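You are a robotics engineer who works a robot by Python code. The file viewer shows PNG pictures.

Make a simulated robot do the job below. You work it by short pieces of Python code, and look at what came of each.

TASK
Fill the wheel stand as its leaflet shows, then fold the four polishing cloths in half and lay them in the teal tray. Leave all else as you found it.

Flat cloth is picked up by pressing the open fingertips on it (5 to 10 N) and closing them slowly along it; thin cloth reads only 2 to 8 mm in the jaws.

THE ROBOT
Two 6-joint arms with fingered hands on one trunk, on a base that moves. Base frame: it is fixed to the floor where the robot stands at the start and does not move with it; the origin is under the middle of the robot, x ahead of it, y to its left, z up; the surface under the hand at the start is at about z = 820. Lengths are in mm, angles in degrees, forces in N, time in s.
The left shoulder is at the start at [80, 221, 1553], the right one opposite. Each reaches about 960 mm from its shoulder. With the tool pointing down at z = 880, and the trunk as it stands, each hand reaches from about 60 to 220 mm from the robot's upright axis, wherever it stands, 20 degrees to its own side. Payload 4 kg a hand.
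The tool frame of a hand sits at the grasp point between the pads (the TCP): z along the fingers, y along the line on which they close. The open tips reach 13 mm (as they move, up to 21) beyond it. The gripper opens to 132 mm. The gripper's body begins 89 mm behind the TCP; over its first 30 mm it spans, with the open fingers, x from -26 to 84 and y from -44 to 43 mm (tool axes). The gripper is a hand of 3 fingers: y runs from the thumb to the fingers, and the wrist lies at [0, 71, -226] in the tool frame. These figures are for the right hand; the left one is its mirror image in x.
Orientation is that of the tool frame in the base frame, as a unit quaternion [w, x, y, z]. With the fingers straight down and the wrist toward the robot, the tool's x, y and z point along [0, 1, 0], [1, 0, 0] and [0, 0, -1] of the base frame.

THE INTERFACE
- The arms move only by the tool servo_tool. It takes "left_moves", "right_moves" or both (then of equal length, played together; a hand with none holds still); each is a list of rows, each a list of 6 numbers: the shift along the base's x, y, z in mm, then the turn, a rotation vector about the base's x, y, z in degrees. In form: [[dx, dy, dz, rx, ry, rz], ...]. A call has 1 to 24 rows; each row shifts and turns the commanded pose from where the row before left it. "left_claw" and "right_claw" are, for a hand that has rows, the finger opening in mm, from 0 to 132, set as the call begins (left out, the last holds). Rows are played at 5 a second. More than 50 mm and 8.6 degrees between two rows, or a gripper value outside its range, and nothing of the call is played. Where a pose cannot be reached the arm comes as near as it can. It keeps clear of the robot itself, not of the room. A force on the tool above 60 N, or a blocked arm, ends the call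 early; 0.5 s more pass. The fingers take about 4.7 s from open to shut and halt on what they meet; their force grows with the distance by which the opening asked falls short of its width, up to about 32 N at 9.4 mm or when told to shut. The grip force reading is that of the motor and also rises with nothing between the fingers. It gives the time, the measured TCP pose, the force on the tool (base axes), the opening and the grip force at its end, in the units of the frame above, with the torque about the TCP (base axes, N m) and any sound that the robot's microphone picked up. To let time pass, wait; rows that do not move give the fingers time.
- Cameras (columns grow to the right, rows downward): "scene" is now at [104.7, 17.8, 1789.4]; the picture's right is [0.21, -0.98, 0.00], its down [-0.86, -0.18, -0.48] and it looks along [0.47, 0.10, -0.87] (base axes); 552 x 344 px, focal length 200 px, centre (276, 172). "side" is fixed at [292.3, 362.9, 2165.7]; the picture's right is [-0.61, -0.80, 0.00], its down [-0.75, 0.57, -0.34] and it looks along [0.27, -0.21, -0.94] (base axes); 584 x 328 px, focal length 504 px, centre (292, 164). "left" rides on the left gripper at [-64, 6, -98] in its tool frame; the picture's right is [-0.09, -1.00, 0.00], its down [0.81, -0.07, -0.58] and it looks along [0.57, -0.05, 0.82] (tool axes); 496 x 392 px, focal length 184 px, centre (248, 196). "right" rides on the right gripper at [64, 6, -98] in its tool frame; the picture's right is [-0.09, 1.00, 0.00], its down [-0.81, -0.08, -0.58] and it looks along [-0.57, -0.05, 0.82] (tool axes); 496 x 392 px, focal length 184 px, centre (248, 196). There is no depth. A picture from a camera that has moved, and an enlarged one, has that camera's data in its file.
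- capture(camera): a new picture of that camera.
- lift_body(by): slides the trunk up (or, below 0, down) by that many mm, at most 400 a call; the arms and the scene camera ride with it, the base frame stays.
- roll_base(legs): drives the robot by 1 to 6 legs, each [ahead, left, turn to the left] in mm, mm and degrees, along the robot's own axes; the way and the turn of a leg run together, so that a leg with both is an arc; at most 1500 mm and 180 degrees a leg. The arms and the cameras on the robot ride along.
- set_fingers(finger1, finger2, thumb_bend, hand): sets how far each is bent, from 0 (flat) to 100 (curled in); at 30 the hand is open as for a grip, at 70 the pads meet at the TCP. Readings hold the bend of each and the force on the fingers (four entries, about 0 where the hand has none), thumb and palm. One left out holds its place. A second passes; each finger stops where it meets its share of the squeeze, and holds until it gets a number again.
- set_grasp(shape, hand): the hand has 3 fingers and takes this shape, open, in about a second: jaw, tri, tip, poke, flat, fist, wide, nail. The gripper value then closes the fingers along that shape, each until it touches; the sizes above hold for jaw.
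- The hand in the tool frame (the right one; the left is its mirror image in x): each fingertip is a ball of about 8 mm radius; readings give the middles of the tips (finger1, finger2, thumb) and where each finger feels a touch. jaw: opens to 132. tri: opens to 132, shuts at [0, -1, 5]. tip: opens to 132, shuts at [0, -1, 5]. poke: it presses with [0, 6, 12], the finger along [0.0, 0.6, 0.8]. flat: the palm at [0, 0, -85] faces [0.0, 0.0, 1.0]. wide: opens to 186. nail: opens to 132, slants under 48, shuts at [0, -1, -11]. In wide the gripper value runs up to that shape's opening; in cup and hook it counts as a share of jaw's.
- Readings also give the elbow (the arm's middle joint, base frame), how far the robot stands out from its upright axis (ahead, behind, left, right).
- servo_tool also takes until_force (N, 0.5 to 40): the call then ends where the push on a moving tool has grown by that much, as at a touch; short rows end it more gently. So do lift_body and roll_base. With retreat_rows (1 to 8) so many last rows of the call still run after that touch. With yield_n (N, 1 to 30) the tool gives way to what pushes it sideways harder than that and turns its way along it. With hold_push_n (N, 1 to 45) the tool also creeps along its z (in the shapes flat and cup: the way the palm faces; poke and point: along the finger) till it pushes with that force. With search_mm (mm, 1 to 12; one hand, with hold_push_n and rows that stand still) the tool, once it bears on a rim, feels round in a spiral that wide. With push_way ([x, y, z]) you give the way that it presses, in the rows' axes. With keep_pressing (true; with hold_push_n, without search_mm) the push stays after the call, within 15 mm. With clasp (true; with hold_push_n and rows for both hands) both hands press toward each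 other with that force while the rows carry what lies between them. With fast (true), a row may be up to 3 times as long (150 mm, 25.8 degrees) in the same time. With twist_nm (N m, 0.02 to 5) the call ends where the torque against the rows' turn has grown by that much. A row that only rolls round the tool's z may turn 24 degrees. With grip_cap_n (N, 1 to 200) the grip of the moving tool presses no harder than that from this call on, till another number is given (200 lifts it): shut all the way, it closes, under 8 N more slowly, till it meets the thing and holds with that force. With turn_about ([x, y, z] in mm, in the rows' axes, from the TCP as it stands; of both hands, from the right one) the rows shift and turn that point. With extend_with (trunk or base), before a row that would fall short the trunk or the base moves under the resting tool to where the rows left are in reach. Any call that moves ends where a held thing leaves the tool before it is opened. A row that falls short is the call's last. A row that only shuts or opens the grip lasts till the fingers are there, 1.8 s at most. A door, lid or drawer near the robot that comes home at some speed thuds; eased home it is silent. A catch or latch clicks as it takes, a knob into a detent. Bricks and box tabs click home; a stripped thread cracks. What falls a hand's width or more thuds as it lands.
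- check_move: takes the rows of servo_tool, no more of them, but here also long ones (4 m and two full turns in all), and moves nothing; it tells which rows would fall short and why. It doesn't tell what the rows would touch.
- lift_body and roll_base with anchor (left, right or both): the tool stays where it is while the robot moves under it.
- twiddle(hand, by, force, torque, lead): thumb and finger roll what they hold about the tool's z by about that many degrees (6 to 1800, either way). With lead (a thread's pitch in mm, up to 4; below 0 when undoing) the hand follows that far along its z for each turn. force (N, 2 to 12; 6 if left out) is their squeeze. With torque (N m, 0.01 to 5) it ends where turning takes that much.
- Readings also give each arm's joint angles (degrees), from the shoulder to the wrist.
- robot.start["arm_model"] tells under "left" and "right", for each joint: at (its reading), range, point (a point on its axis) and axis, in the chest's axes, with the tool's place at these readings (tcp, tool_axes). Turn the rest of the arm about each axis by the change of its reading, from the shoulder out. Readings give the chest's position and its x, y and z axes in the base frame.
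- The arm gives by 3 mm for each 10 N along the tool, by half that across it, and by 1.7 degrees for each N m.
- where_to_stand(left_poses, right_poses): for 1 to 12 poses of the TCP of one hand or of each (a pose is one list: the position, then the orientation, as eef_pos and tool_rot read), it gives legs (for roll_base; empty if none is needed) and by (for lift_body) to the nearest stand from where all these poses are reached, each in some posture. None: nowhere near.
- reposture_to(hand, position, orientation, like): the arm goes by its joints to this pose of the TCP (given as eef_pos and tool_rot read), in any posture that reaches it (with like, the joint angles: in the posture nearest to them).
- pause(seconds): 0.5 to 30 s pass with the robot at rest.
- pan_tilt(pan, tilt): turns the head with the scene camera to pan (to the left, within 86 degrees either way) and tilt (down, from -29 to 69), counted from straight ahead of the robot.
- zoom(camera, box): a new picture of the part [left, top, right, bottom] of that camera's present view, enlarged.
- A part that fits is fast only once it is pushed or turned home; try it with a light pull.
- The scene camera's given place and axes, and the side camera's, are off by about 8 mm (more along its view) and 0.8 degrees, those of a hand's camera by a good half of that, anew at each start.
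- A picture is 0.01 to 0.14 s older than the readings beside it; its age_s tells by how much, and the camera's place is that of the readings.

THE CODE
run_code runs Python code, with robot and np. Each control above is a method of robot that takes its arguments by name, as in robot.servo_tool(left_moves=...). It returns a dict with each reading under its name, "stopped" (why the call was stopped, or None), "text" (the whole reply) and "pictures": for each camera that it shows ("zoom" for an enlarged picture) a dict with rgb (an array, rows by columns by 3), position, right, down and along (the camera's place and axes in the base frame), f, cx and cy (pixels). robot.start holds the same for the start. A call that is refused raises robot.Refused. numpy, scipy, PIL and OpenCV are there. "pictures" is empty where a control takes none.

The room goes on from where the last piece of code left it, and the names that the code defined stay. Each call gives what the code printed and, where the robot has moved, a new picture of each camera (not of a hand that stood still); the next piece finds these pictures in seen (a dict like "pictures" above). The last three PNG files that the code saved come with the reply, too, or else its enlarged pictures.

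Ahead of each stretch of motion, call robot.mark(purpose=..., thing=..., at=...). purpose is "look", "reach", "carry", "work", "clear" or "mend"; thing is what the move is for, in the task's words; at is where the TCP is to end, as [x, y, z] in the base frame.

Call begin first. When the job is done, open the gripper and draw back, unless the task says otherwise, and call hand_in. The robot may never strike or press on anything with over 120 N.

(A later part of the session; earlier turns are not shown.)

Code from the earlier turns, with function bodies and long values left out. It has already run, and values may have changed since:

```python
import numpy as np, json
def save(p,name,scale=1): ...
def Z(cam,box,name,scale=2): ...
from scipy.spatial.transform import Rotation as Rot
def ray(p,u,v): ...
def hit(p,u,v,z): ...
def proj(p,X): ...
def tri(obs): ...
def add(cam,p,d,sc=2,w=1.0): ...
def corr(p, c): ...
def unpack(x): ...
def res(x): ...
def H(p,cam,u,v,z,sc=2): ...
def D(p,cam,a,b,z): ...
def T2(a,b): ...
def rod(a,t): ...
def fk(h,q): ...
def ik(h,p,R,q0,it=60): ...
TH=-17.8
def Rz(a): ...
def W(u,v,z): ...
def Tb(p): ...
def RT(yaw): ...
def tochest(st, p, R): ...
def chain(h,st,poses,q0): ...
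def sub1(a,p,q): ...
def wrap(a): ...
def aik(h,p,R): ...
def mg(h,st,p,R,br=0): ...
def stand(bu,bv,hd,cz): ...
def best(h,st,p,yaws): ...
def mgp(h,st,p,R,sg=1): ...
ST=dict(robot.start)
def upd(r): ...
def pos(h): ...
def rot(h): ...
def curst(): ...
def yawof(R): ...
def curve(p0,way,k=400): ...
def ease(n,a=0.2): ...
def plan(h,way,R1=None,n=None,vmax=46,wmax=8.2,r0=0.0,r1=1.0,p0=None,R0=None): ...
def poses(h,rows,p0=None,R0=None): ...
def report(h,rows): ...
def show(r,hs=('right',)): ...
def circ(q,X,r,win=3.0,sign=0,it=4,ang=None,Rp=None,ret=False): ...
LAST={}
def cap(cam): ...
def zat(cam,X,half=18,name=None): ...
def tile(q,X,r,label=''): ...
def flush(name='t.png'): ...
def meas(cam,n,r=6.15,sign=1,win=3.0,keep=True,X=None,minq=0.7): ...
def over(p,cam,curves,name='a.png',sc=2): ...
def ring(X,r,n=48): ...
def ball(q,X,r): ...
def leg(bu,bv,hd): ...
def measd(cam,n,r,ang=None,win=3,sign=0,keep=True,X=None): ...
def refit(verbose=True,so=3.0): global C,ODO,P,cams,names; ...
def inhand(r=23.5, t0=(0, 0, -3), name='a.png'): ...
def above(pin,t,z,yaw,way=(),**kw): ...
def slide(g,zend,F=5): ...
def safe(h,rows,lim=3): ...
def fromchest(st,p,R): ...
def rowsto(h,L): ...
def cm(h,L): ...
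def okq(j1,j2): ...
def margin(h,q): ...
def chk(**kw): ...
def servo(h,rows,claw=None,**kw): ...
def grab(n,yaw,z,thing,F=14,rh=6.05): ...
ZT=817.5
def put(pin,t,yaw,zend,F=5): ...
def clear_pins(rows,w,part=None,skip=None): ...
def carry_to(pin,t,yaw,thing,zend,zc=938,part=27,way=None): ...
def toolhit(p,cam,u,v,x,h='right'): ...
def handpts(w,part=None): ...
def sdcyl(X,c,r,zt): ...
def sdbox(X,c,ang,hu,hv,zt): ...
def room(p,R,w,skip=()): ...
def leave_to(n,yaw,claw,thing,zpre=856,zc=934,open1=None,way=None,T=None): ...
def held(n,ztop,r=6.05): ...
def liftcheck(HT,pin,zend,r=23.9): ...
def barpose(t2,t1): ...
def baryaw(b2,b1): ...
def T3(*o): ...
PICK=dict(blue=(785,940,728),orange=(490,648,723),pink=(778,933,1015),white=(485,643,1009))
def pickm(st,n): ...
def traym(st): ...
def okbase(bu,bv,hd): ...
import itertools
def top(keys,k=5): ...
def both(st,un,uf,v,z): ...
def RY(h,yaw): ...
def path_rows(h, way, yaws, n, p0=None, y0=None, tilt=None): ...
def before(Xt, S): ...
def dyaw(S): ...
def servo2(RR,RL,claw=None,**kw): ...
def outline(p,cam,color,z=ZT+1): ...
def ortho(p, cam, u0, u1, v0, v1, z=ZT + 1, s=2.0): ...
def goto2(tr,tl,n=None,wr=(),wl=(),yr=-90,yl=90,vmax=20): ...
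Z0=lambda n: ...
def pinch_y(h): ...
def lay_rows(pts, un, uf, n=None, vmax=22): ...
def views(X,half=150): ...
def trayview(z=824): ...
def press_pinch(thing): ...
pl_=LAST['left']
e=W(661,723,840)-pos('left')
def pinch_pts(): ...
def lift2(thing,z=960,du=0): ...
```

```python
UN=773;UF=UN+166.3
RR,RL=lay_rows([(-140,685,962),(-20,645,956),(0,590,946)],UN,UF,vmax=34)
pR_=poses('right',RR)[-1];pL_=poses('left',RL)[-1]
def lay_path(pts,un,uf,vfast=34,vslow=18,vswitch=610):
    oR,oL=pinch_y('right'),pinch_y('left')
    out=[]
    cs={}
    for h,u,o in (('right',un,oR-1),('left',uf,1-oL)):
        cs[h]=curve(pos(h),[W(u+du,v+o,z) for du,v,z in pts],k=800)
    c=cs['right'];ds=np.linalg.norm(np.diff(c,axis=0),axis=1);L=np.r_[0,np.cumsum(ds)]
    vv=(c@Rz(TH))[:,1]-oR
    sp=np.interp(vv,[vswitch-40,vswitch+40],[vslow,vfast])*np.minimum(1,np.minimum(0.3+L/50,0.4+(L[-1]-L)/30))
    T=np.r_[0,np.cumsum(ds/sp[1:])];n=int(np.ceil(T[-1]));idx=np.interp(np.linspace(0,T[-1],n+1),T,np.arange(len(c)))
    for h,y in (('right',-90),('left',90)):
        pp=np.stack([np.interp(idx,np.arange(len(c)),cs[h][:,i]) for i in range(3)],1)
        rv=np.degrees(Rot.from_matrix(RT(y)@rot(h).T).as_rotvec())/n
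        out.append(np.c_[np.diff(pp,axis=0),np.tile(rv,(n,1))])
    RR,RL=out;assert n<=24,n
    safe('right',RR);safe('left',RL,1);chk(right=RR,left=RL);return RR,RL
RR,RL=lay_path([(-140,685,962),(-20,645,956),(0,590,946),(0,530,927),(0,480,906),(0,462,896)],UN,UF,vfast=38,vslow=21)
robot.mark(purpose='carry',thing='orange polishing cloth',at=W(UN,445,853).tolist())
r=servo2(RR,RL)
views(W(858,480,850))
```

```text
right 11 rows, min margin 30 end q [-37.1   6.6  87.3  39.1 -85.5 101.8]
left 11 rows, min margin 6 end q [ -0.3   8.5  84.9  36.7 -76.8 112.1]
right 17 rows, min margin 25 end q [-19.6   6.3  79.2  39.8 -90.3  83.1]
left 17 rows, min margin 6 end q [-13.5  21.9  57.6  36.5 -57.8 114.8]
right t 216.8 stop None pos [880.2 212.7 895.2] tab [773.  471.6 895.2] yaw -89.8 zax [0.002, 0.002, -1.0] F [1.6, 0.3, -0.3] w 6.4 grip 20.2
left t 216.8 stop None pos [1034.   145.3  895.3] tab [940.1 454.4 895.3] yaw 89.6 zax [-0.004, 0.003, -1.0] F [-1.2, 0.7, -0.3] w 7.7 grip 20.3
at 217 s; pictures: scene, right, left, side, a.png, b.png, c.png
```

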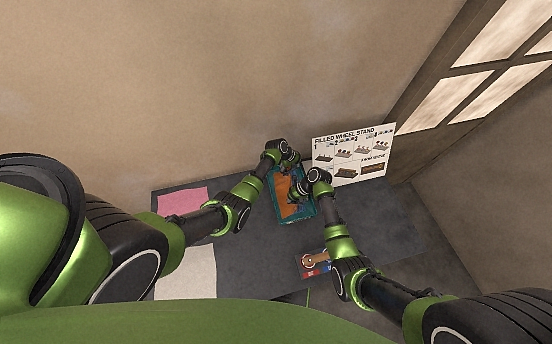

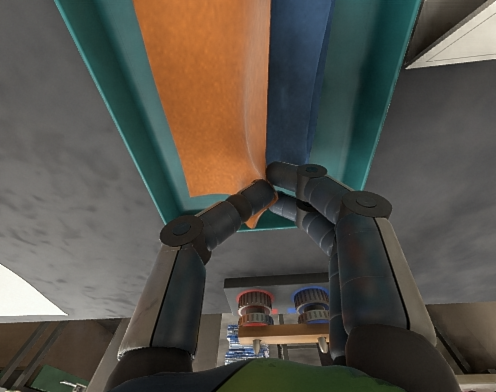

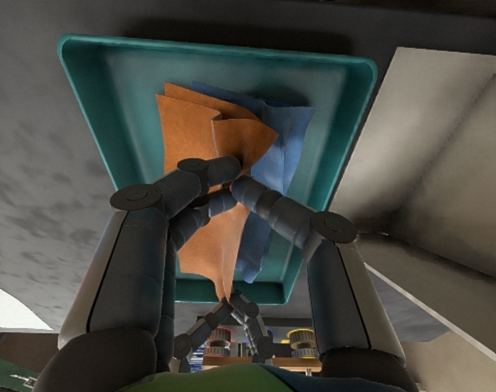

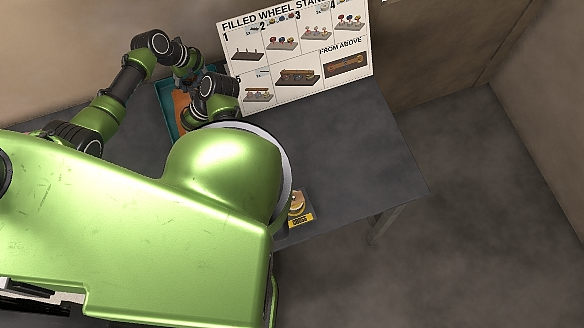

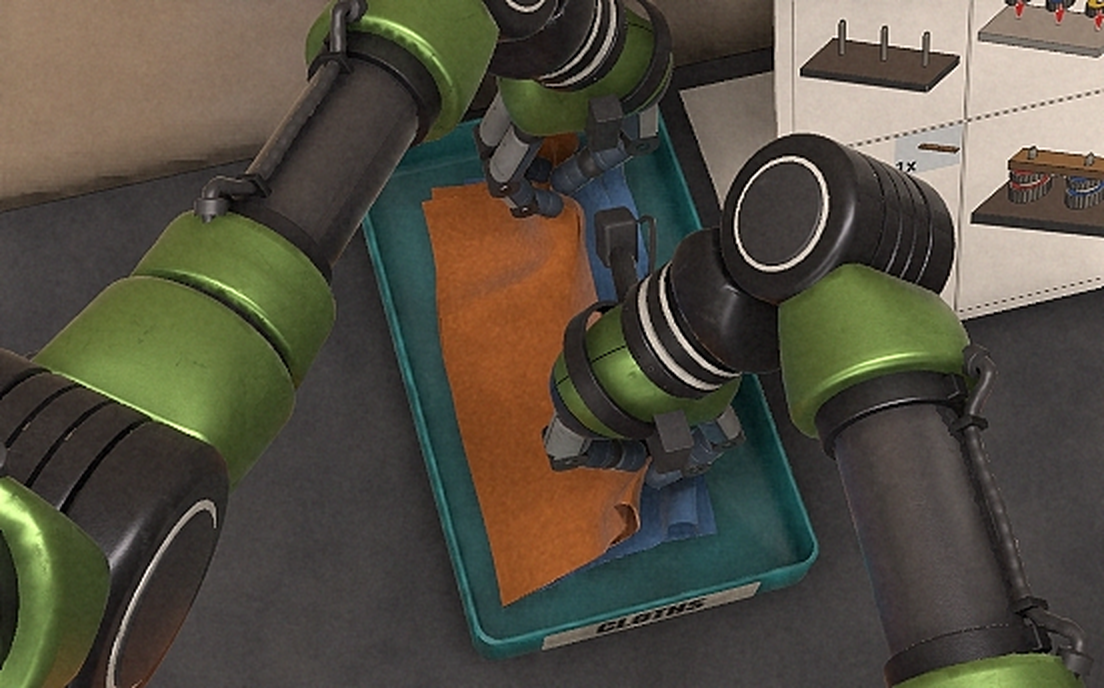

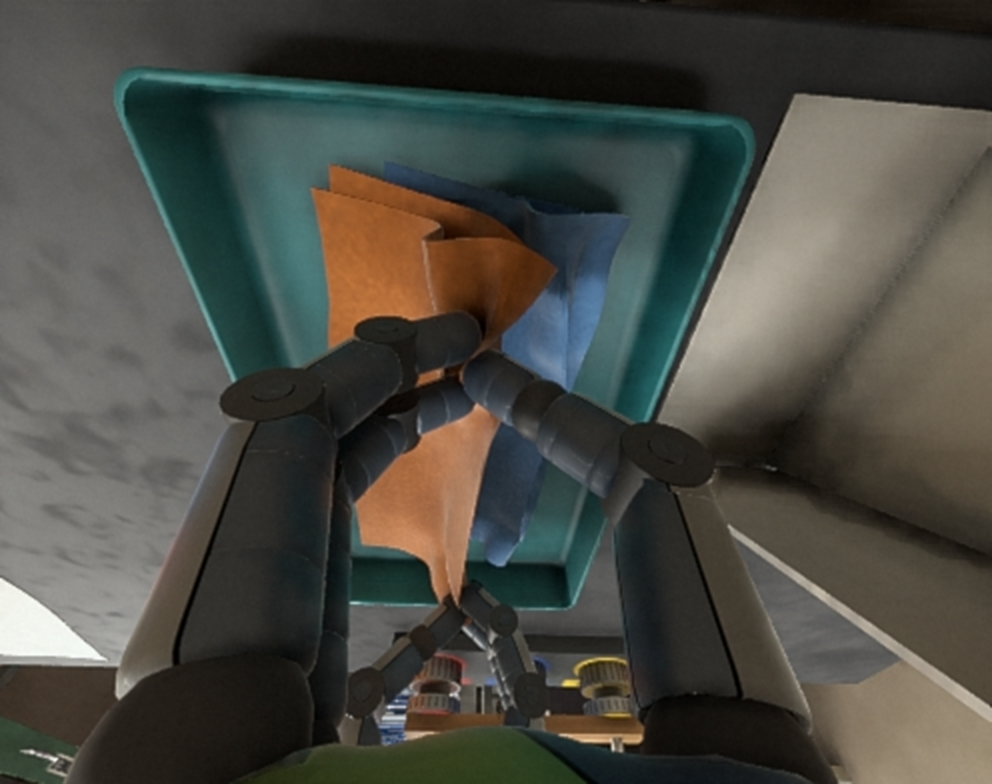

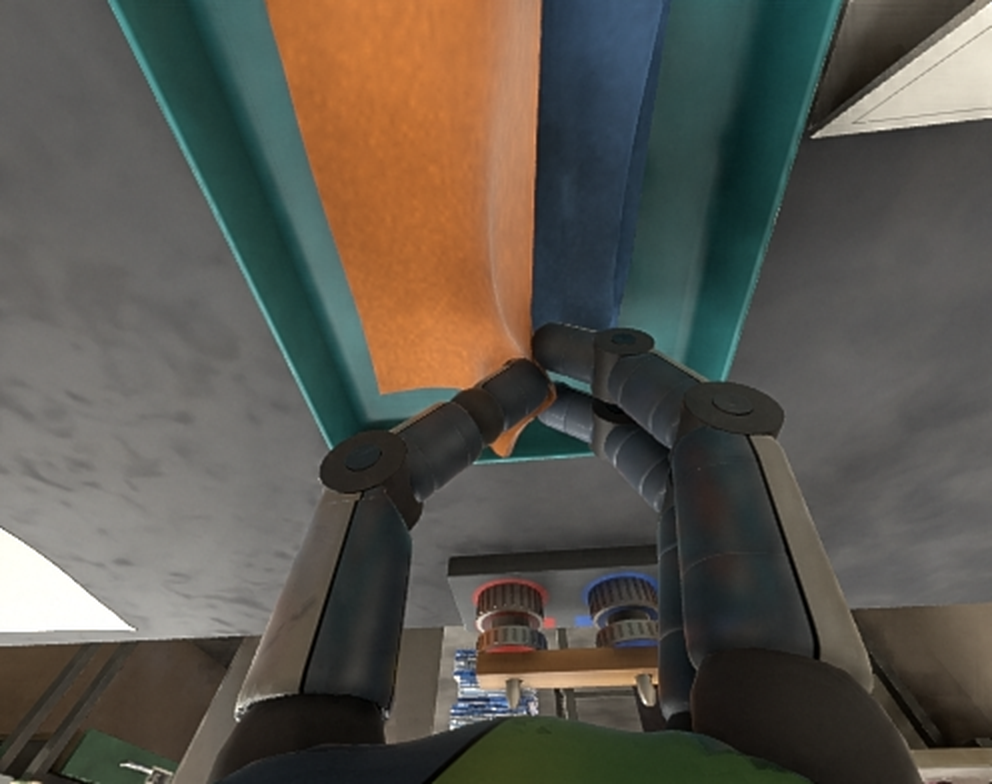

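```python
def finish(thing,pts,rc=42.,lc=26.,up=60):
    RR,RL=lay_rows(pts,UN+0.5,UF-0.5,vmax=11)
    servo2(RR,RL)
    robot.mark(purpose='clear',thing=thing,at=(pos('right')+[0,0,up]).tolist())
    servo2(Z0(2),Z0(2),right_claw=rc,left_claw=lc)
    RR,RL=goto2(pos('right')+[0,0,up],pos('left')+[0,0,up],vmax=17)
    servo2(RR,RL)
    views(W(858,470,835))
finish('orange polishing cloth',[(0,446,875),(0,438,854)],rc=38.)
```

```text
right 6 rows, min margin 25 end q [-16.3   8.7  69.   39.5 -86.3  75.6]
left 6 rows, min margin 35 end q [-15.7  29.9  36.9  42.1 -46.7 106.6]
right t 219.5 stop None pos [872.9 190.6 854.7] tab [772.8 448.3 854.7] yaw -89.8 zax [0.002, 0.002, -1.0] F [0.6, -1.2, -0.1] w 6.4 grip 19.9
left t 219.5 stop None pos [1024.9  124.   855.2] tab [937.9 431.4 855.2] yaw 90.2 zax [0.002, -0.0, -1.0] F [-0.5, 0.2, 0.3] w 7.6 grip 19.6
right t 220.6 stop None pos [872.7 190.7 854.6] tab [772.6 448.4 854.6] yaw -89.8 zax [0.002, 0.002, -1.0] F [-0.1, -1.0, -0.1] w 38.1 grip 0.1
left t 220.6 stop None pos [1025.1  124.3  855.1] tab [938.  431.7 855.1] yaw 90.2 zax [0.002, -0.0, -1.0] F [0.3, -0.3, 0.4] w 25.0 grip 0.1
right t 222.2 stop None pos [872.4 190.7 914.3] tab [772.3 448.3 914.3] yaw -90.3 zax [0.002, 0.002, -1.0] F [0.1, -0.7, 0.0] w 38.1 grip 0.1
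left t 222.2 stop None pos [1025.4  124.6  914.8] tab [938.2 432.1 914.8] yaw 90.2 zax [0.004, -0.001, -1.0] F [0.6, 0.1, -0.6] w 25.1 grip 0.1
at 222 s; pictures: scene, right, left, side, a.png, b.png, c.png
```

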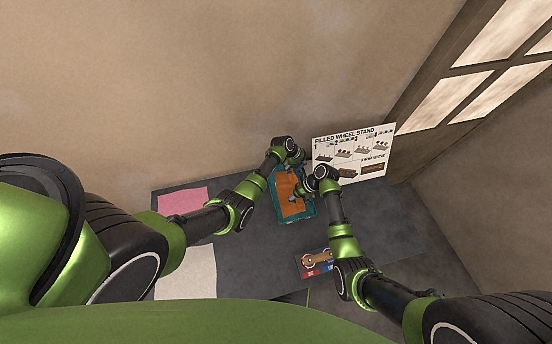

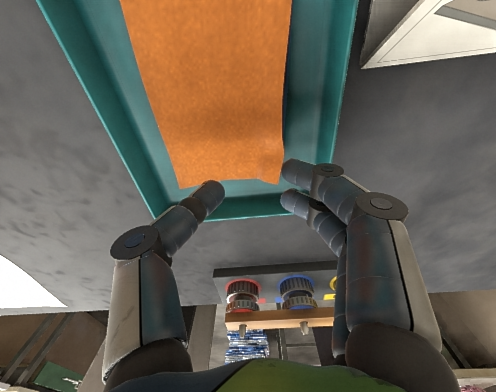

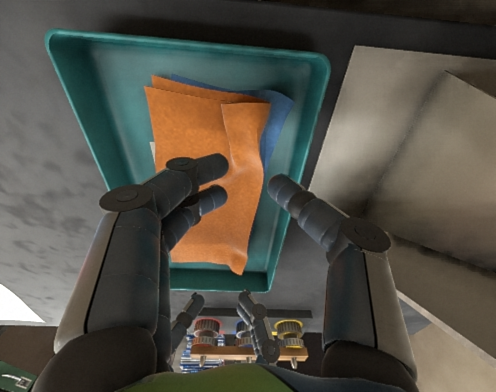

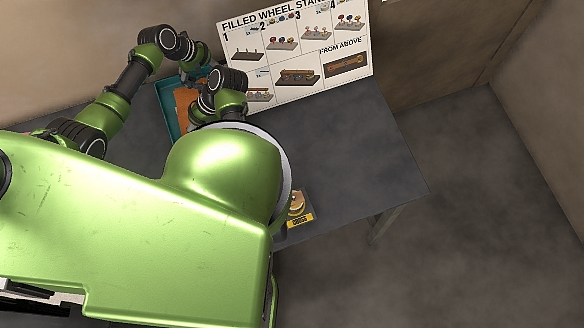

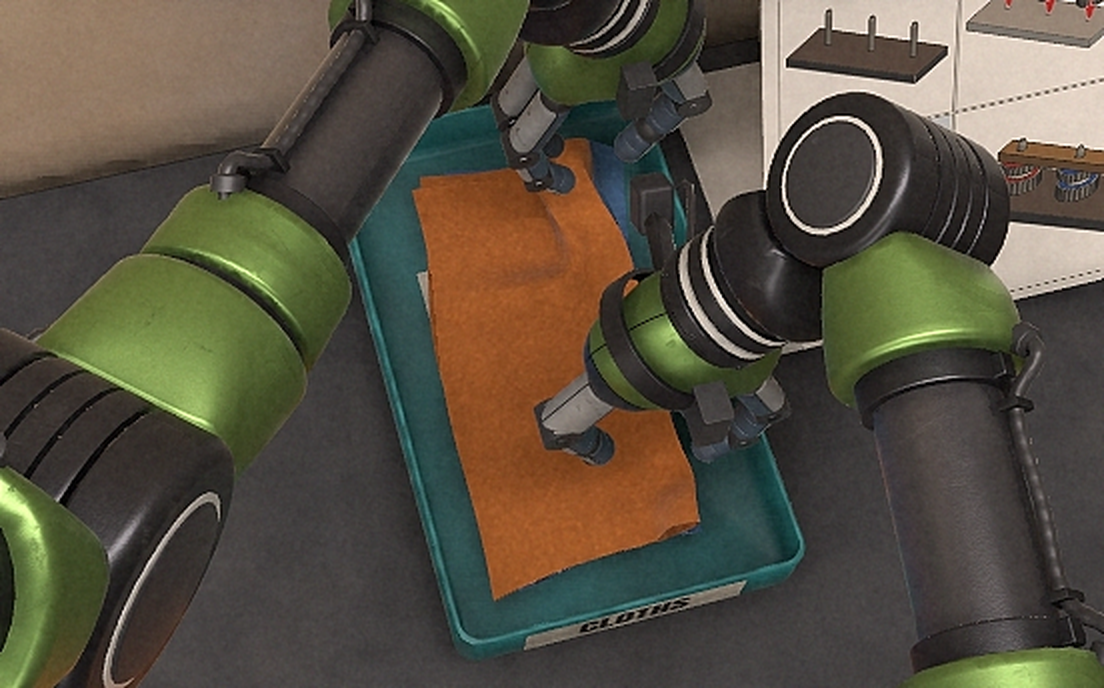

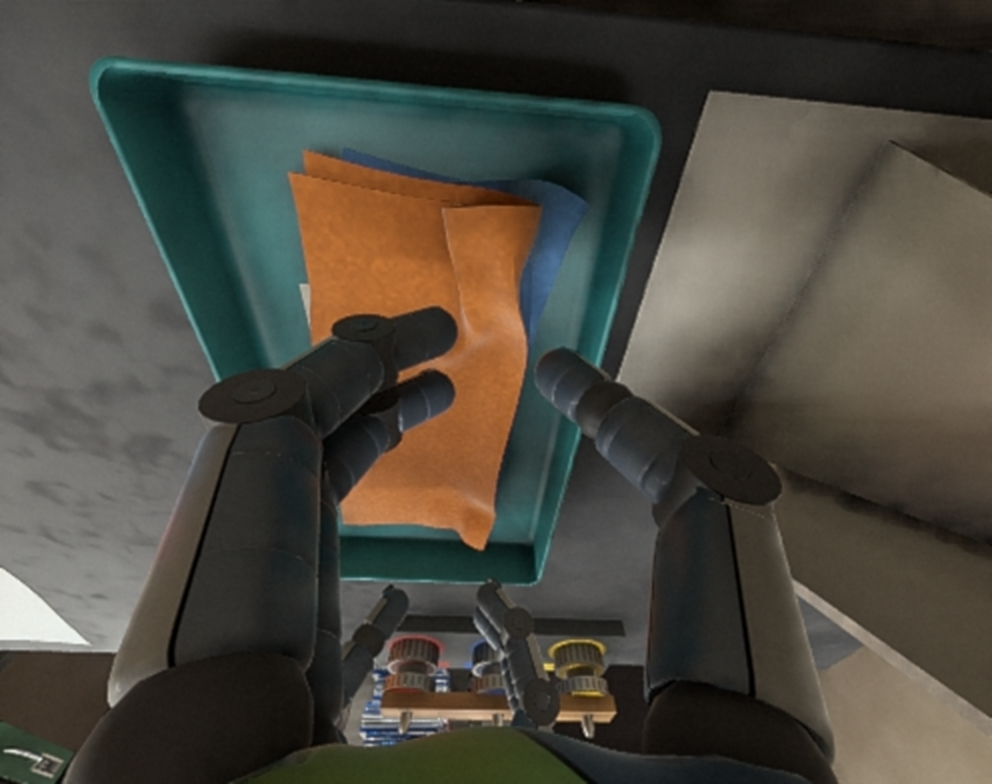

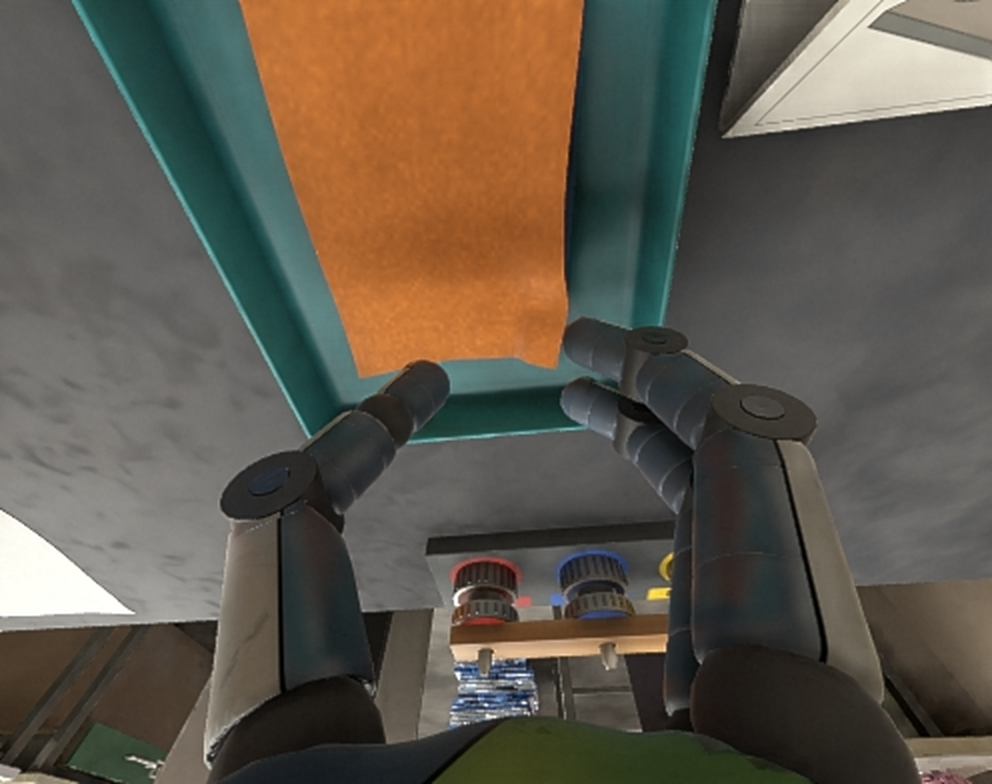

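```python
PICK['pink']=(782,936,1012);PICK['white']=(488,655,1007)
def legclear(bu,bv,hd):
    o=[]
    for u in (465,520,580,650):
        Y=Rz(-hd)@(np.array([u,1110,0])-[bu,bv,0]);o.append(np.hypot(max(0,abs(Y[0])-150),max(0,abs(Y[1])-140))-100-18)
    return min(o)
def traym(st): return min(both(st,773,940,v,z) for v,z in ((620,958),(520,935),(438,855),(438,920)))
for n in ('pink','white'):
    o=[]
    for hd,bu,bv,cz in itertools.product((0,-8,-16,-25),range(160,400,30),range(740,960,20),(1553,1510)):
        if legclear(bu,bv,hd)<40: continue
        m=pickm(stand(bu,bv,hd,cz),n)
        if m>9: o.append((round(np.hypot(bu-375,bv-676)+5*abs(hd+25)+(60 if cz!=1553 else 0)),round(m),hd,bu,bv,cz,round(legclear(bu,bv,hd))))
    o.sort();print(n,*o[:12],sep='\n  ')
for hd in (0,-8,-16,-25):
    print(hd,[(bv,round(traym(stand(370,bv,hd,1553)))) for bv in range(520,740,30)])
```

```text
pink
  (209, 16, -8, 370, 800, 1553, 62)
  (209, 16, 0, 370, 760, 1553, 92)
  (229, 17, -8, 370, 820, 1553, 42)
  (229, 17, 0, 370, 780, 1553, 72)
  (235, 14, 0, 340, 780, 1553, 72)
  (249, 9, -16, 370, 820, 1510, 47)
  (249, 9, -8, 370, 780, 1510, 82)
  (249, 9, 0, 370, 740, 1510, 112)
  (249, 19, 0, 370, 800, 1553, 52)
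  (253, 11, -16, 340, 820, 1510, 55)
  (254, 21, 0, 340, 800, 1553, 52)
  (255, 11, -8, 340, 780, 1510, 86)
white
  (226, 9, -25, 220, 840, 1553, 90)
  (243, 9, -16, 220, 800, 1553, 108)
  (247, 11, -25, 190, 840, 1553, 103)
  (257, 12, -16, 220, 820, 1553, 88)
  (259, 10, -25, 160, 820, 1553, 134)
  (261, 11, -8, 250, 800, 1553, 80)
  (261, 13, -25, 190, 860, 1553, 85)
  (266, 11, 0, 280, 780, 1553, 75)
  (268, 10, -16, 190, 800, 1553, 118)
  (270, 12, -25, 160, 840, 1553, 116)
  (271, 13, -16, 220, 840, 1553, 69)
  (272, 10, -8, 220, 780, 1553, 108)
0 [(520, 21), (550, -8), (580, -19), (610, -32), (640, -45), (670, -59), (700, -74), (730, -90)]
-8 [(520, 25), (550, 27), (580, 22), (610, -7), (640, -20), (670, -34), (700, -49), (730, -65)]
-16 [(520, 22), (550, 25), (580, 26), (610, 24), (640, 21), (670, -9), (700, -24), (730, -40)]
-25 [(520, 19), (550, 22), (580, 25), (610, 24), (640, 22), (670, 19), (700, 17), (730, -11)]
at 222 s; pictures: none, as the robot has not moved
```

```python
SP=(360,795,-6);STR=(368,560,-6);SW=(215,835,-6)
print(pickm(stand(*SP,1553),'pink'),traym(stand(*STR,1553)),pickm(stand(*SW,1553),'white'),legclear(*SP),legclear(*SW))
def arc_track(S,pts,k=6):
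    x,y,h0=ST['robot x, y, heading'];a,l,th=leg(*S);o=[]
    for f in np.linspace(0,1,k):
        t=th*f;s=1 if abs(t)<1e-6 else np.sin(np.radians(t/2))/np.radians(t/2)
        c=np.array([x,y,0])+Rz(h0+t/2)@np.array([a,l,0])*f*s
        o.append([Tb(c+Rz(t)@(np.array(p)-[x,y,0])) for p in pts]+[Tb(c)])
    return np.array(o)
dy=dyaw(SP);tr=before((732,1005,880),SP);tl=before((888,1005,880),SP);print(Tb(tr),Tb(tl),dy)
RR,RL=goto2(tr,tl,wr=[W(770,590,912)],wl=[W(918,560,912)],yr=-90+dy,yl=90+dy,vmax=36)
report('right',RR);report('left',RL);chk(right=RR,left=RL)
print(arc_track(SP,[tr,tl,tl+RT(90+dy)@np.array([-86,6,-100])]))
```

```text
16.85626245556233 22.772298746864465 16.251905760422673 66.2498856841097 56.253486894432314
[795.3 752.8 880. ] [942.7 701.8 880. ] -19.099999999999998
right 10 rows; margins [23, 27, 31, 36, 41, 46, 51, 51, 48, 47] end q [-55.7  18.2  60.4  32.5 -51.  125.2]
left 10 rows; margins [47, 43, 39, 36, 34, 32, 31, 28, 26, 25] end q [ 15.3   8.5  73.6  39.4 -90.   78. ]
[[[ 795.3  752.8  880. ]
  [ 942.7  701.8  880. ]
  [1025.9  679.3  980. ]
  [ 375.1  676.1    0. ]]

 [[ 789.4  804.7  880. ]
  [ 939.9  763.6  880. ]
  [1024.5  746.7  980. ]
  [ 375.2  700.2    0. ]]

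 [[ 780.1  856.1  880. ]
  [ 933.   825.1  880. ]
  [1018.5  813.9  980. ]
  [ 373.8  724.2    0. ]]

 [[ 767.4  906.8  880. ]
  [ 922.   886.   880. ]
  [1008.1  880.6  980. ]
  [ 370.8  748.1    0. ]]

 [[ 751.3  956.5  880. ]
  [ 907.   946.1  880. ]
  [ 993.2  946.3  980. ]
  [ 366.2  771.7    0. ]]

 [[ 732.  1005.   880. ]
  [ 888.  1005.   880. ]
  [ 974.  1011.   980. ]
  [ 360.   795.     0. ]]]
at 222 s; pictures: scene, side
```

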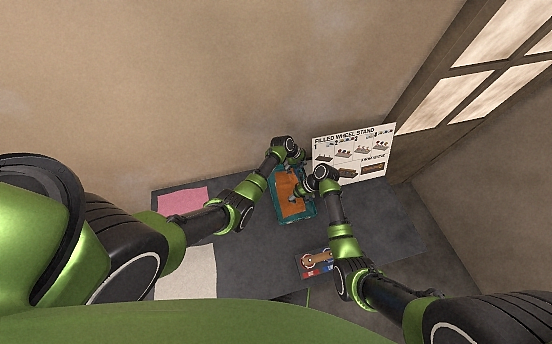

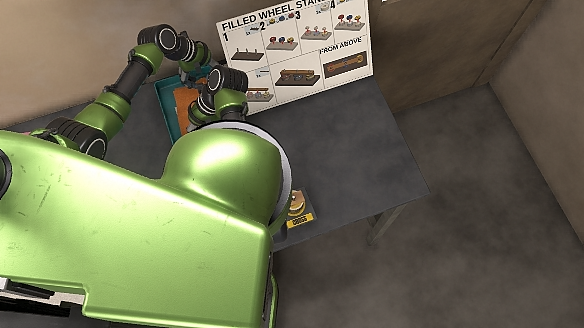

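```python
tr=before((708,1005,880),SP);tl=before((864,1005,880),SP)
RR,RL=goto2(tr,tl,wr=[W(765,590,912)],wl=[W(912,560,912)],yr=-90+dy,yl=90+dy,vmax=36)
safe('right',RR);safe('left',RL);chk(right=RR,left=RL)
robot.mark(purpose='reach',thing='pink polishing cloth',at=W(782,1014,835).tolist())
r=servo2(RR,RL,claw=44)
def drive(S):
    r=upd(robot.roll_base(legs=[leg(*S)]));show(r,('right','left'));print(r['stopped'],ST['robot x, y, heading'],Tb([*ST['robot x, y, heading'][:2],0]))
drive(SP)
trayview(828)
pl_=cap('left');save(pl_,'c.png',2)
```

```text
right 11 rows, min margin 22 end q [-57.9  15.4  64.5  30.8 -50.9 128.5]
left 11 rows, min margin 24 end q [ 15.9   4.6  78.4  39.3 -91.1  78.1]
right t 224.9 stop None pos [968.2 488.5 880.7] tab [772.5 761.1 880.7] yaw -109.0 zax [-0.007, -0.002, -1.0] F [1.0, -1.3, 0.0] w 43.7 grip 0.2
left t 224.9 stop None pos [1092.4  394.9  880.6] tab [919.4 709.9 880.6] yaw 70.7 zax [-0.003, 0.003, -1.0] F [0.3, -0.7, 0.3] w 43.0 grip 0.1
right t 226.9 stop None pos [983.3 742.8 880.9] tab [ 709.2 1007.8  880.9] yaw -90.1 zax [-0.005, -0.005, -1.0] F [-0.2, -1.0, 0.7] w 43.7 grip 0.0
left t 226.9 stop None pos [1130.8  694.2  880.5] tab [ 864.5 1006.6  880.5] yaw 89.9 zax [-0.006, 0.001, -1.0] F [-0.3, -0.2, -0.2] w 43.0 grip 0.0
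None [593.2, 647.4, -24.3] [366.9 797.7   0. ]
at 227 s; pictures: scene, right, left, side, b.png, a.png, c.png
```

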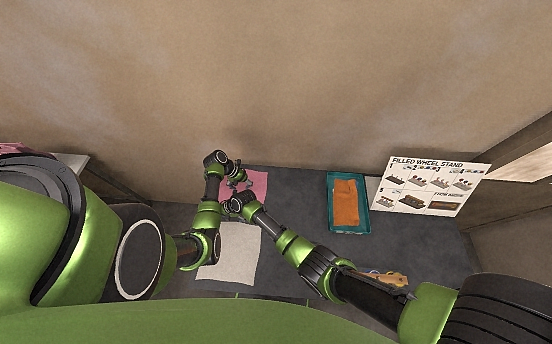

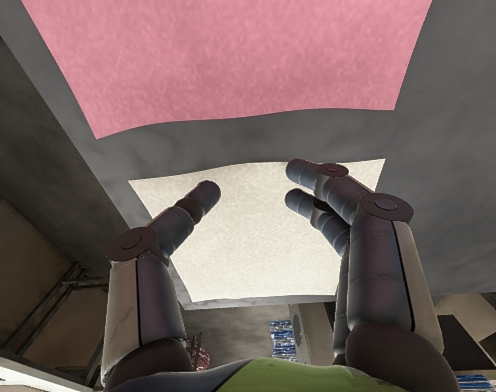

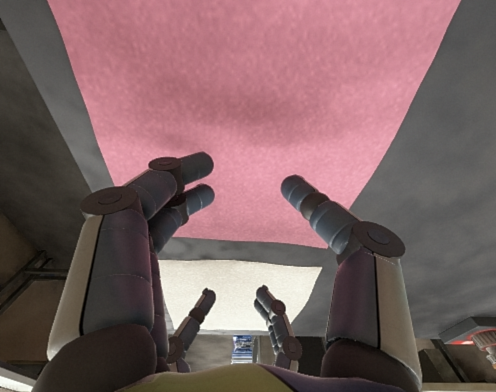

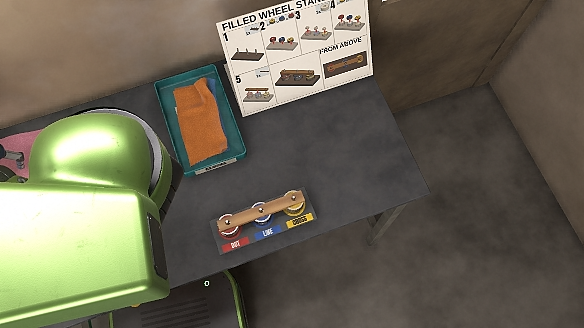

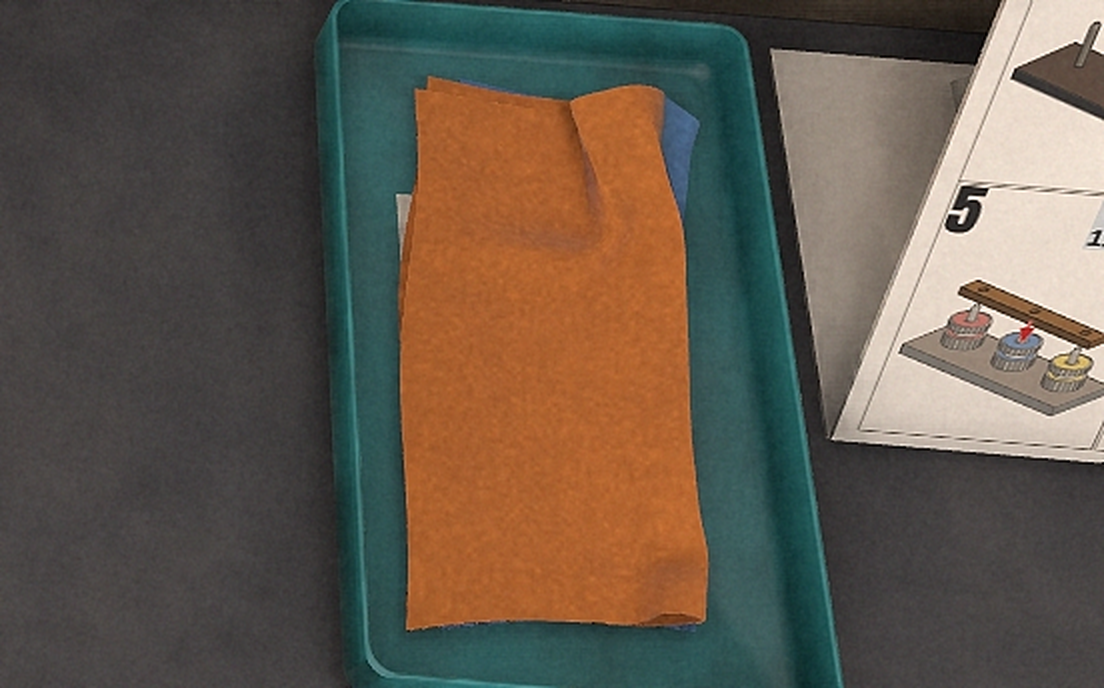

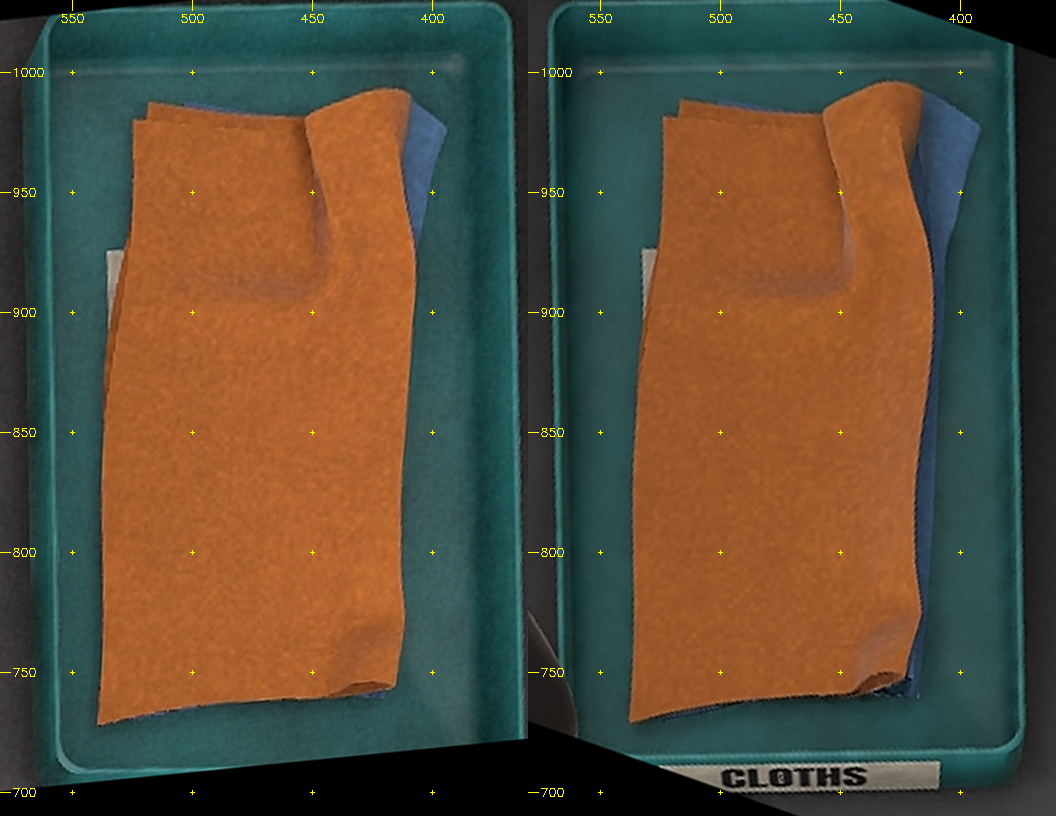

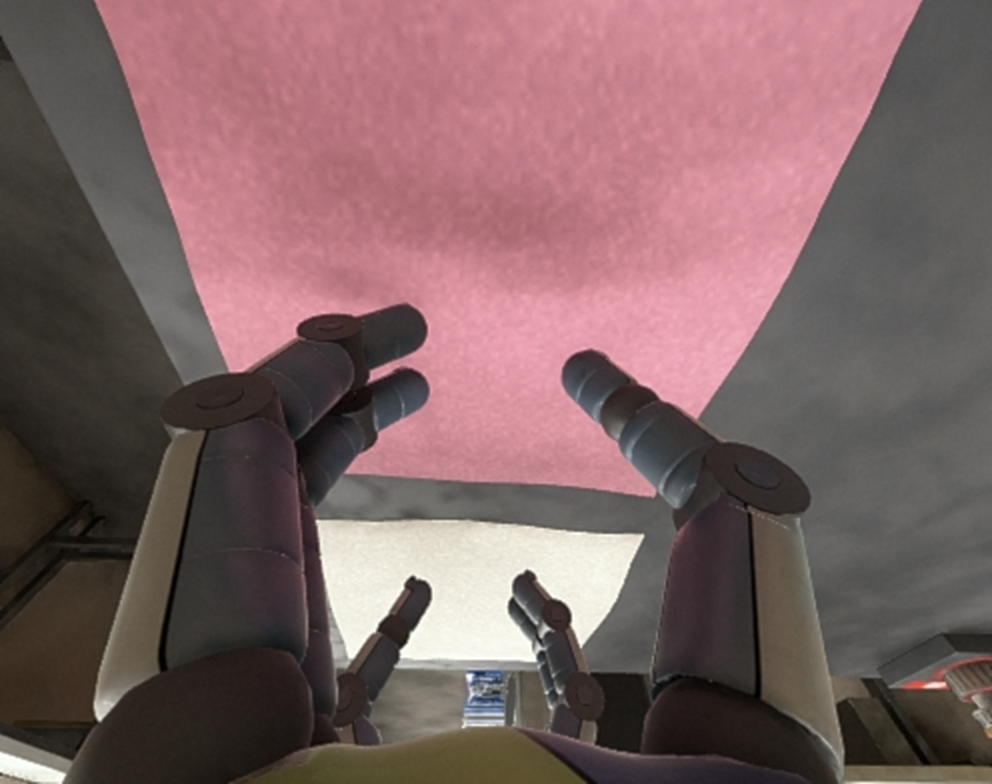

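```python
pr_=cap('right');print([Tb(H(pr_,'right',u,v,819,1)) for u,v in ((96,139),(394,109),(22,0),(431,0))])
RR,RL=goto2(W(782,1014,838),W(936,1010,838),wr=[W(772,1013,858)],wl=[W(926,1009.5,858)],vmax=22)
safe('right',RR);safe('left',RL);chk(right=RR,left=RL)
r=servo2(RR,RL)
def press_pinch(thing,F=8):
    robot.mark(purpose='work',thing=thing,at=(pos('right')-[0,0,3]).tolist())
    r=servo2(Z0(6),Z0(6),hold_push_n=F)
    if min(ST['right_contact_force'][2],ST['left_contact_force'][2])<5.5: r=servo2(Z0(3),Z0(3),hold_push_n=F)
    r=servo2(Z0(5),Z0(5),claw=0,hold_push_n=F,grip_cap_n=20)
    for h in ('right','left'): print(ST[h+'_fingertips'])
    save(cap('left'),'b.png',2);save(cap('right'),'c.png',2)
press_pinch('pink polishing cloth')
```

```text
[array([ 739.1, 1140. ,  819. ]), array([740. , 890.3, 819. ]), array([ 823.2, 1136.7,  819. ]), array([801.1, 890.2, 819. ])]
right 5 rows, min margin 28 end q [-52.9  32.2  29.7  44.  -39.8 107.3]
left 5 rows, min margin 24 end q [ 15.4  18.6  52.2  40.  -81.1  71. ]
right t 229.2 stop None pos [1054.6  724.7  838.4] tab [ 782.6 1012.4  838.4] yaw -90.1 zax [0.001, 0.004, -1.0] F [0.7, -0.3, 0.1] w 43.7 grip 0.0
left t 229.2 stop None pos [1200.2  673.9  837.8] tab [ 936.7 1008.5  837.8] yaw 89.9 zax [0.0, 0.0, -1.0] F [0.3, 0.5, -0.2] w 43.0 grip 0.0
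right t 231.1 stop None pos [1055.   725.   834.9] tab [ 782.9 1012.8  834.9] yaw -90.3 zax [-0.003, -0.004, -1.0] F [-3.3, -1.4, 9.6] w 45.1 grip 0.0
left t 231.1 stop None pos [1200.2  673.4  834.8] tab [ 936.9 1008.1  834.8] yaw 89.9 zax [0.004, 0.001, -1.0] F [-1.1, 0.2, 7.3] w 44.2 grip 0.0
right t 233.3 stop stopped in row 1 (left hand): the held thing left the tool; the commanded pose is now the measured one pos [1056.4  726.1  835.5] tab [ 783.9 1014.3  835.5] yaw -90.1 zax [0.0, 0.002, -1.0] F [0.4, -0.9, -0.2] w 15.0 grip 19.9
left t 233.3 stop stopped in row 1 (left hand): the held thing left the tool; the commanded pose is now the measured one pos [1200.9  673.4  833.9] tab [ 937.6 1008.3  833.9] yaw 89.7 zax [0.002, -0.002, -1.0] F [-0.6, -0.9, 5.8] w 10.6 grip 0.0
[[12.2, 17.2, 3.2], [-11.6, 17.4, 2.4], [1.0, 2.5, -3.3]]
[[-11.8, 7.2, 4.3], [12.0, 10.7, 3.6], [-0.2, -14.5, 3.0]]
at 234 s; pictures: scene, right, left, side, b.png, c.png
```

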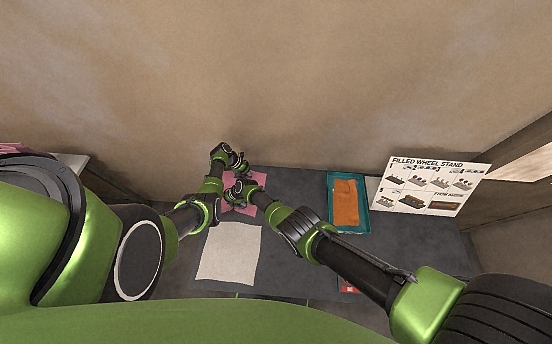

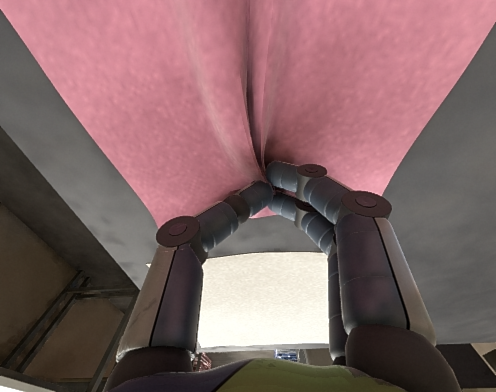

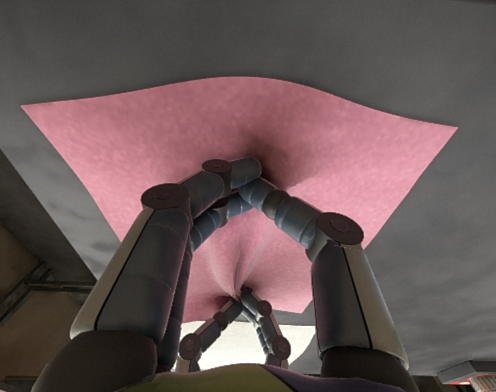

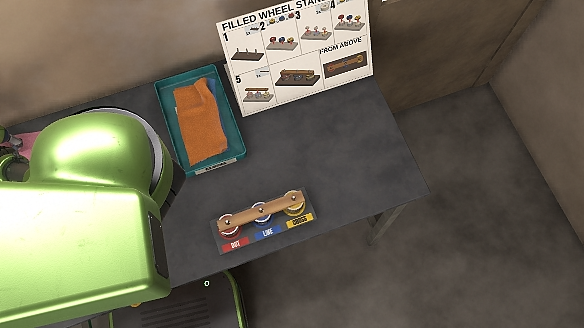

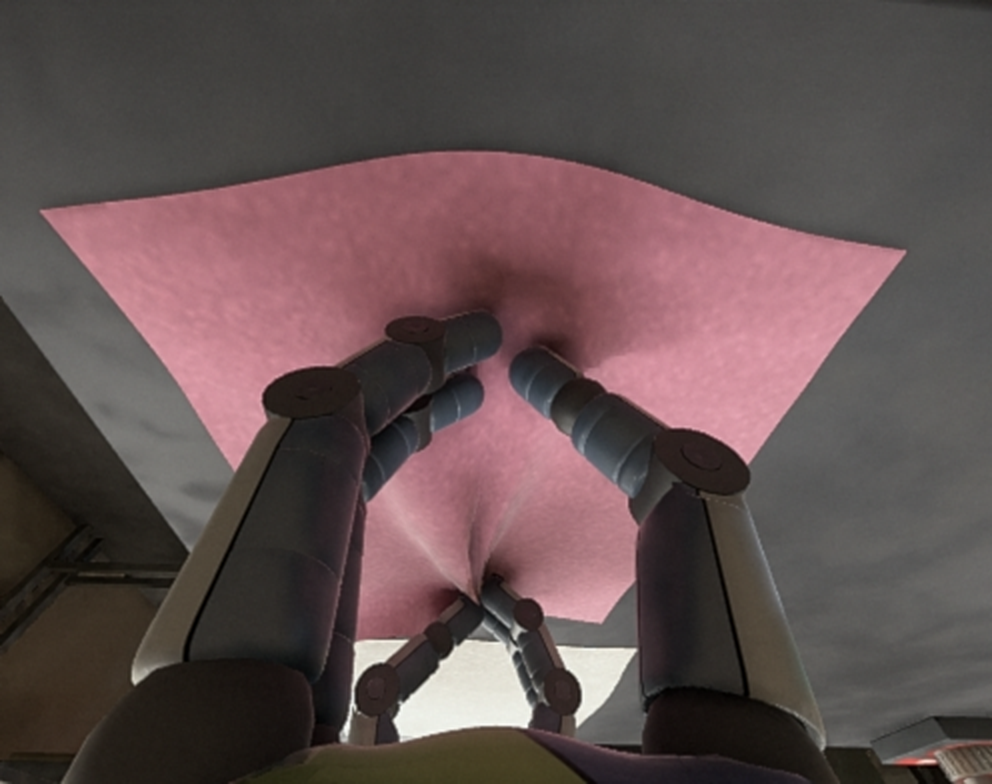

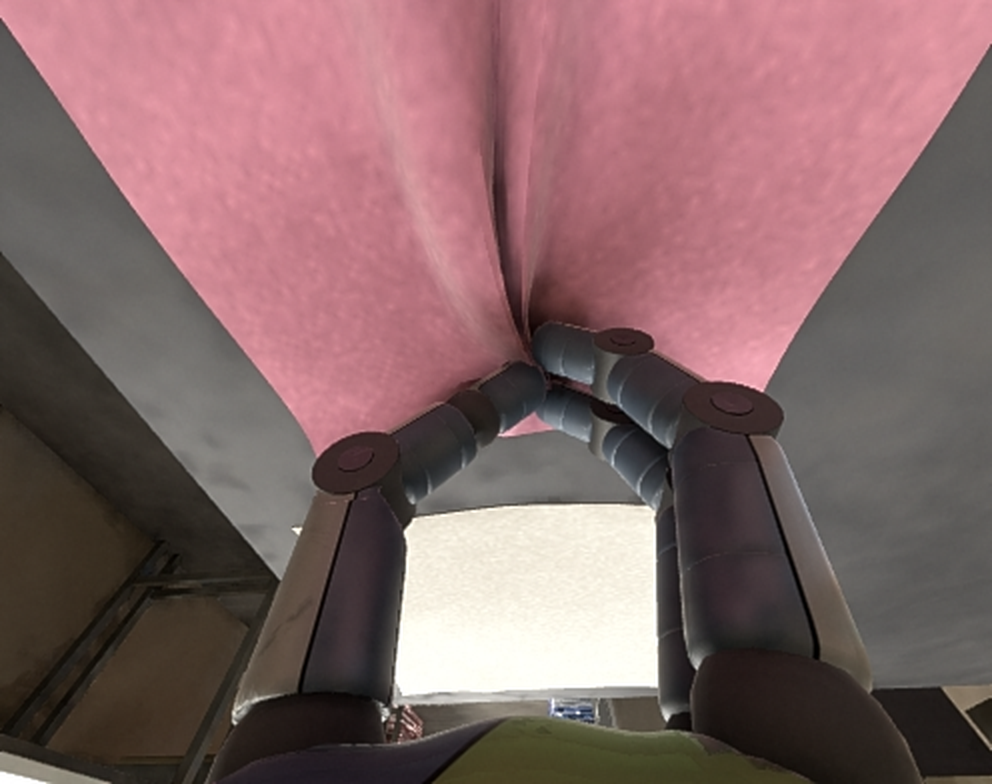

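```python
pl_=cap('left');print([Tb(hit(pl_,u/2,v/2,819)) for u,v in ((40,210),(906,250),(130,318),(828,362),(470,151))],Tb(hit(pl_,480,3,ZT)))
save(pl_,'a.png',2)
```

```text
[array([ 973. , 1140.5,  819. ]), array([985.1, 892.6, 819. ]), array([ 941.6, 1130.8,  819. ]), array([947. , 892.4, 819. ]), array([ 997.8, 1021.6,  819. ])] [1034.   916.5  817.5]
at 234 s; pictures: a.png
```

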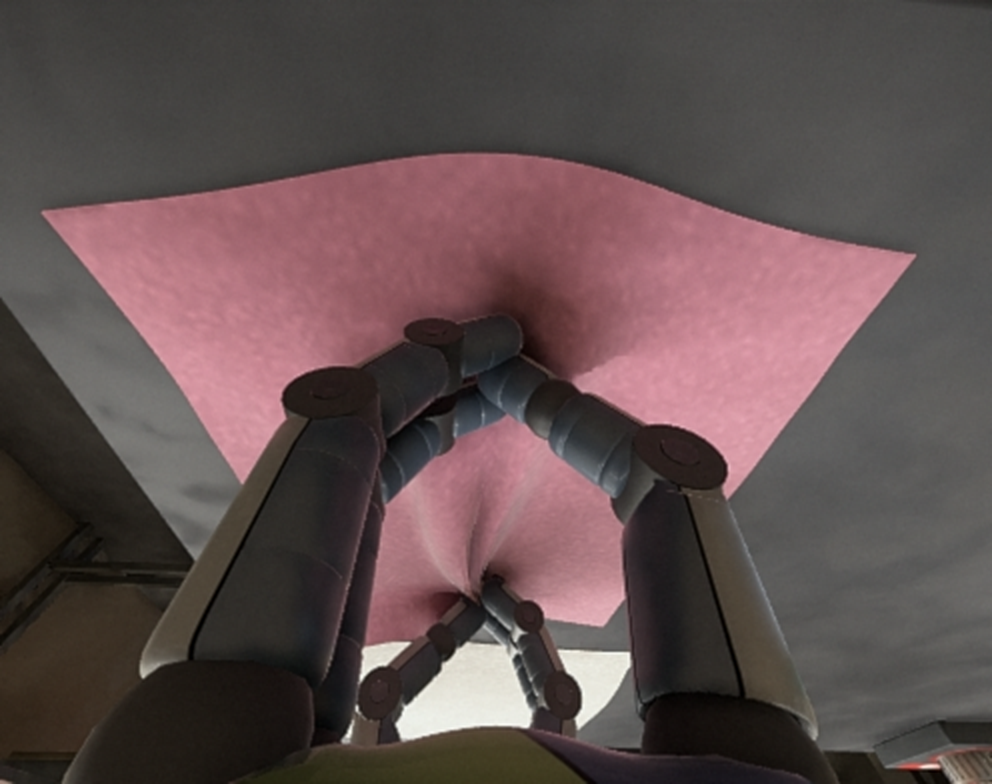

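```python
robot.mark(purpose='mend',thing='pink polishing cloth',at=W(937,1009.5,835).tolist())
r=servo('left',[[0,0,5,0,0,0],[0,0,5,0,0,0]])
e=W(937,1009.5,843)-pos('left')
r=servo('left',[np.r_[e,0,0,0]]+[[0]*6]*7+[[0,0,-3,0,0,0],[0,0,-3,0,0,0]],claw=50)
r=servo('left',Z0(6),hold_push_n=8)
r=servo('left',Z0(6),claw=0,hold_push_n=8,grip_cap_n=20)
print(ST['left_fingertips'],ST['right_width'])
save(cap('left'),'b.png',2);save(cap('right'),'c.png',2)
```

```text
left t 235.4 stop None pos [1199.6  674.   841.9] tab [ 936.1 1008.4  841.9] yaw 89.7 zax [0.0, 0.0, -1.0] F [0.2, -0.2, -0.2] w 0.0 grip 20.2
left t 238.0 stop None pos [1201.4  674.4  837. ] tab [ 937.7 1009.4  837. ] yaw 89.9 zax [0.0, 0.0, -1.0] F [-0.2, -0.1, 0.1] w 50.5 grip 0.1
left t 239.9 stop None pos [1201.7  675.1  834.7] tab [ 937.8 1010.1  834.7] yaw 89.9 zax [0.003, 0.006, -1.0] F [-1.6, 0.4, 6.5] w 49.6 grip 0.0
left t 244.3 stop None pos [1201.6  675.6  833.7] tab [ 937.6 1010.6  833.7] yaw 89.9 zax [0.003, 0.006, -1.0] F [0.2, 2.1, 6.7] w 9.5 grip 19.0
[[-11.3, 20.8, 4.0], [12.1, 21.7, 4.1], [0.0, 8.2, -2.8]] 8.3
at 244 s; pictures: scene, left, side, b.png, c.png
```

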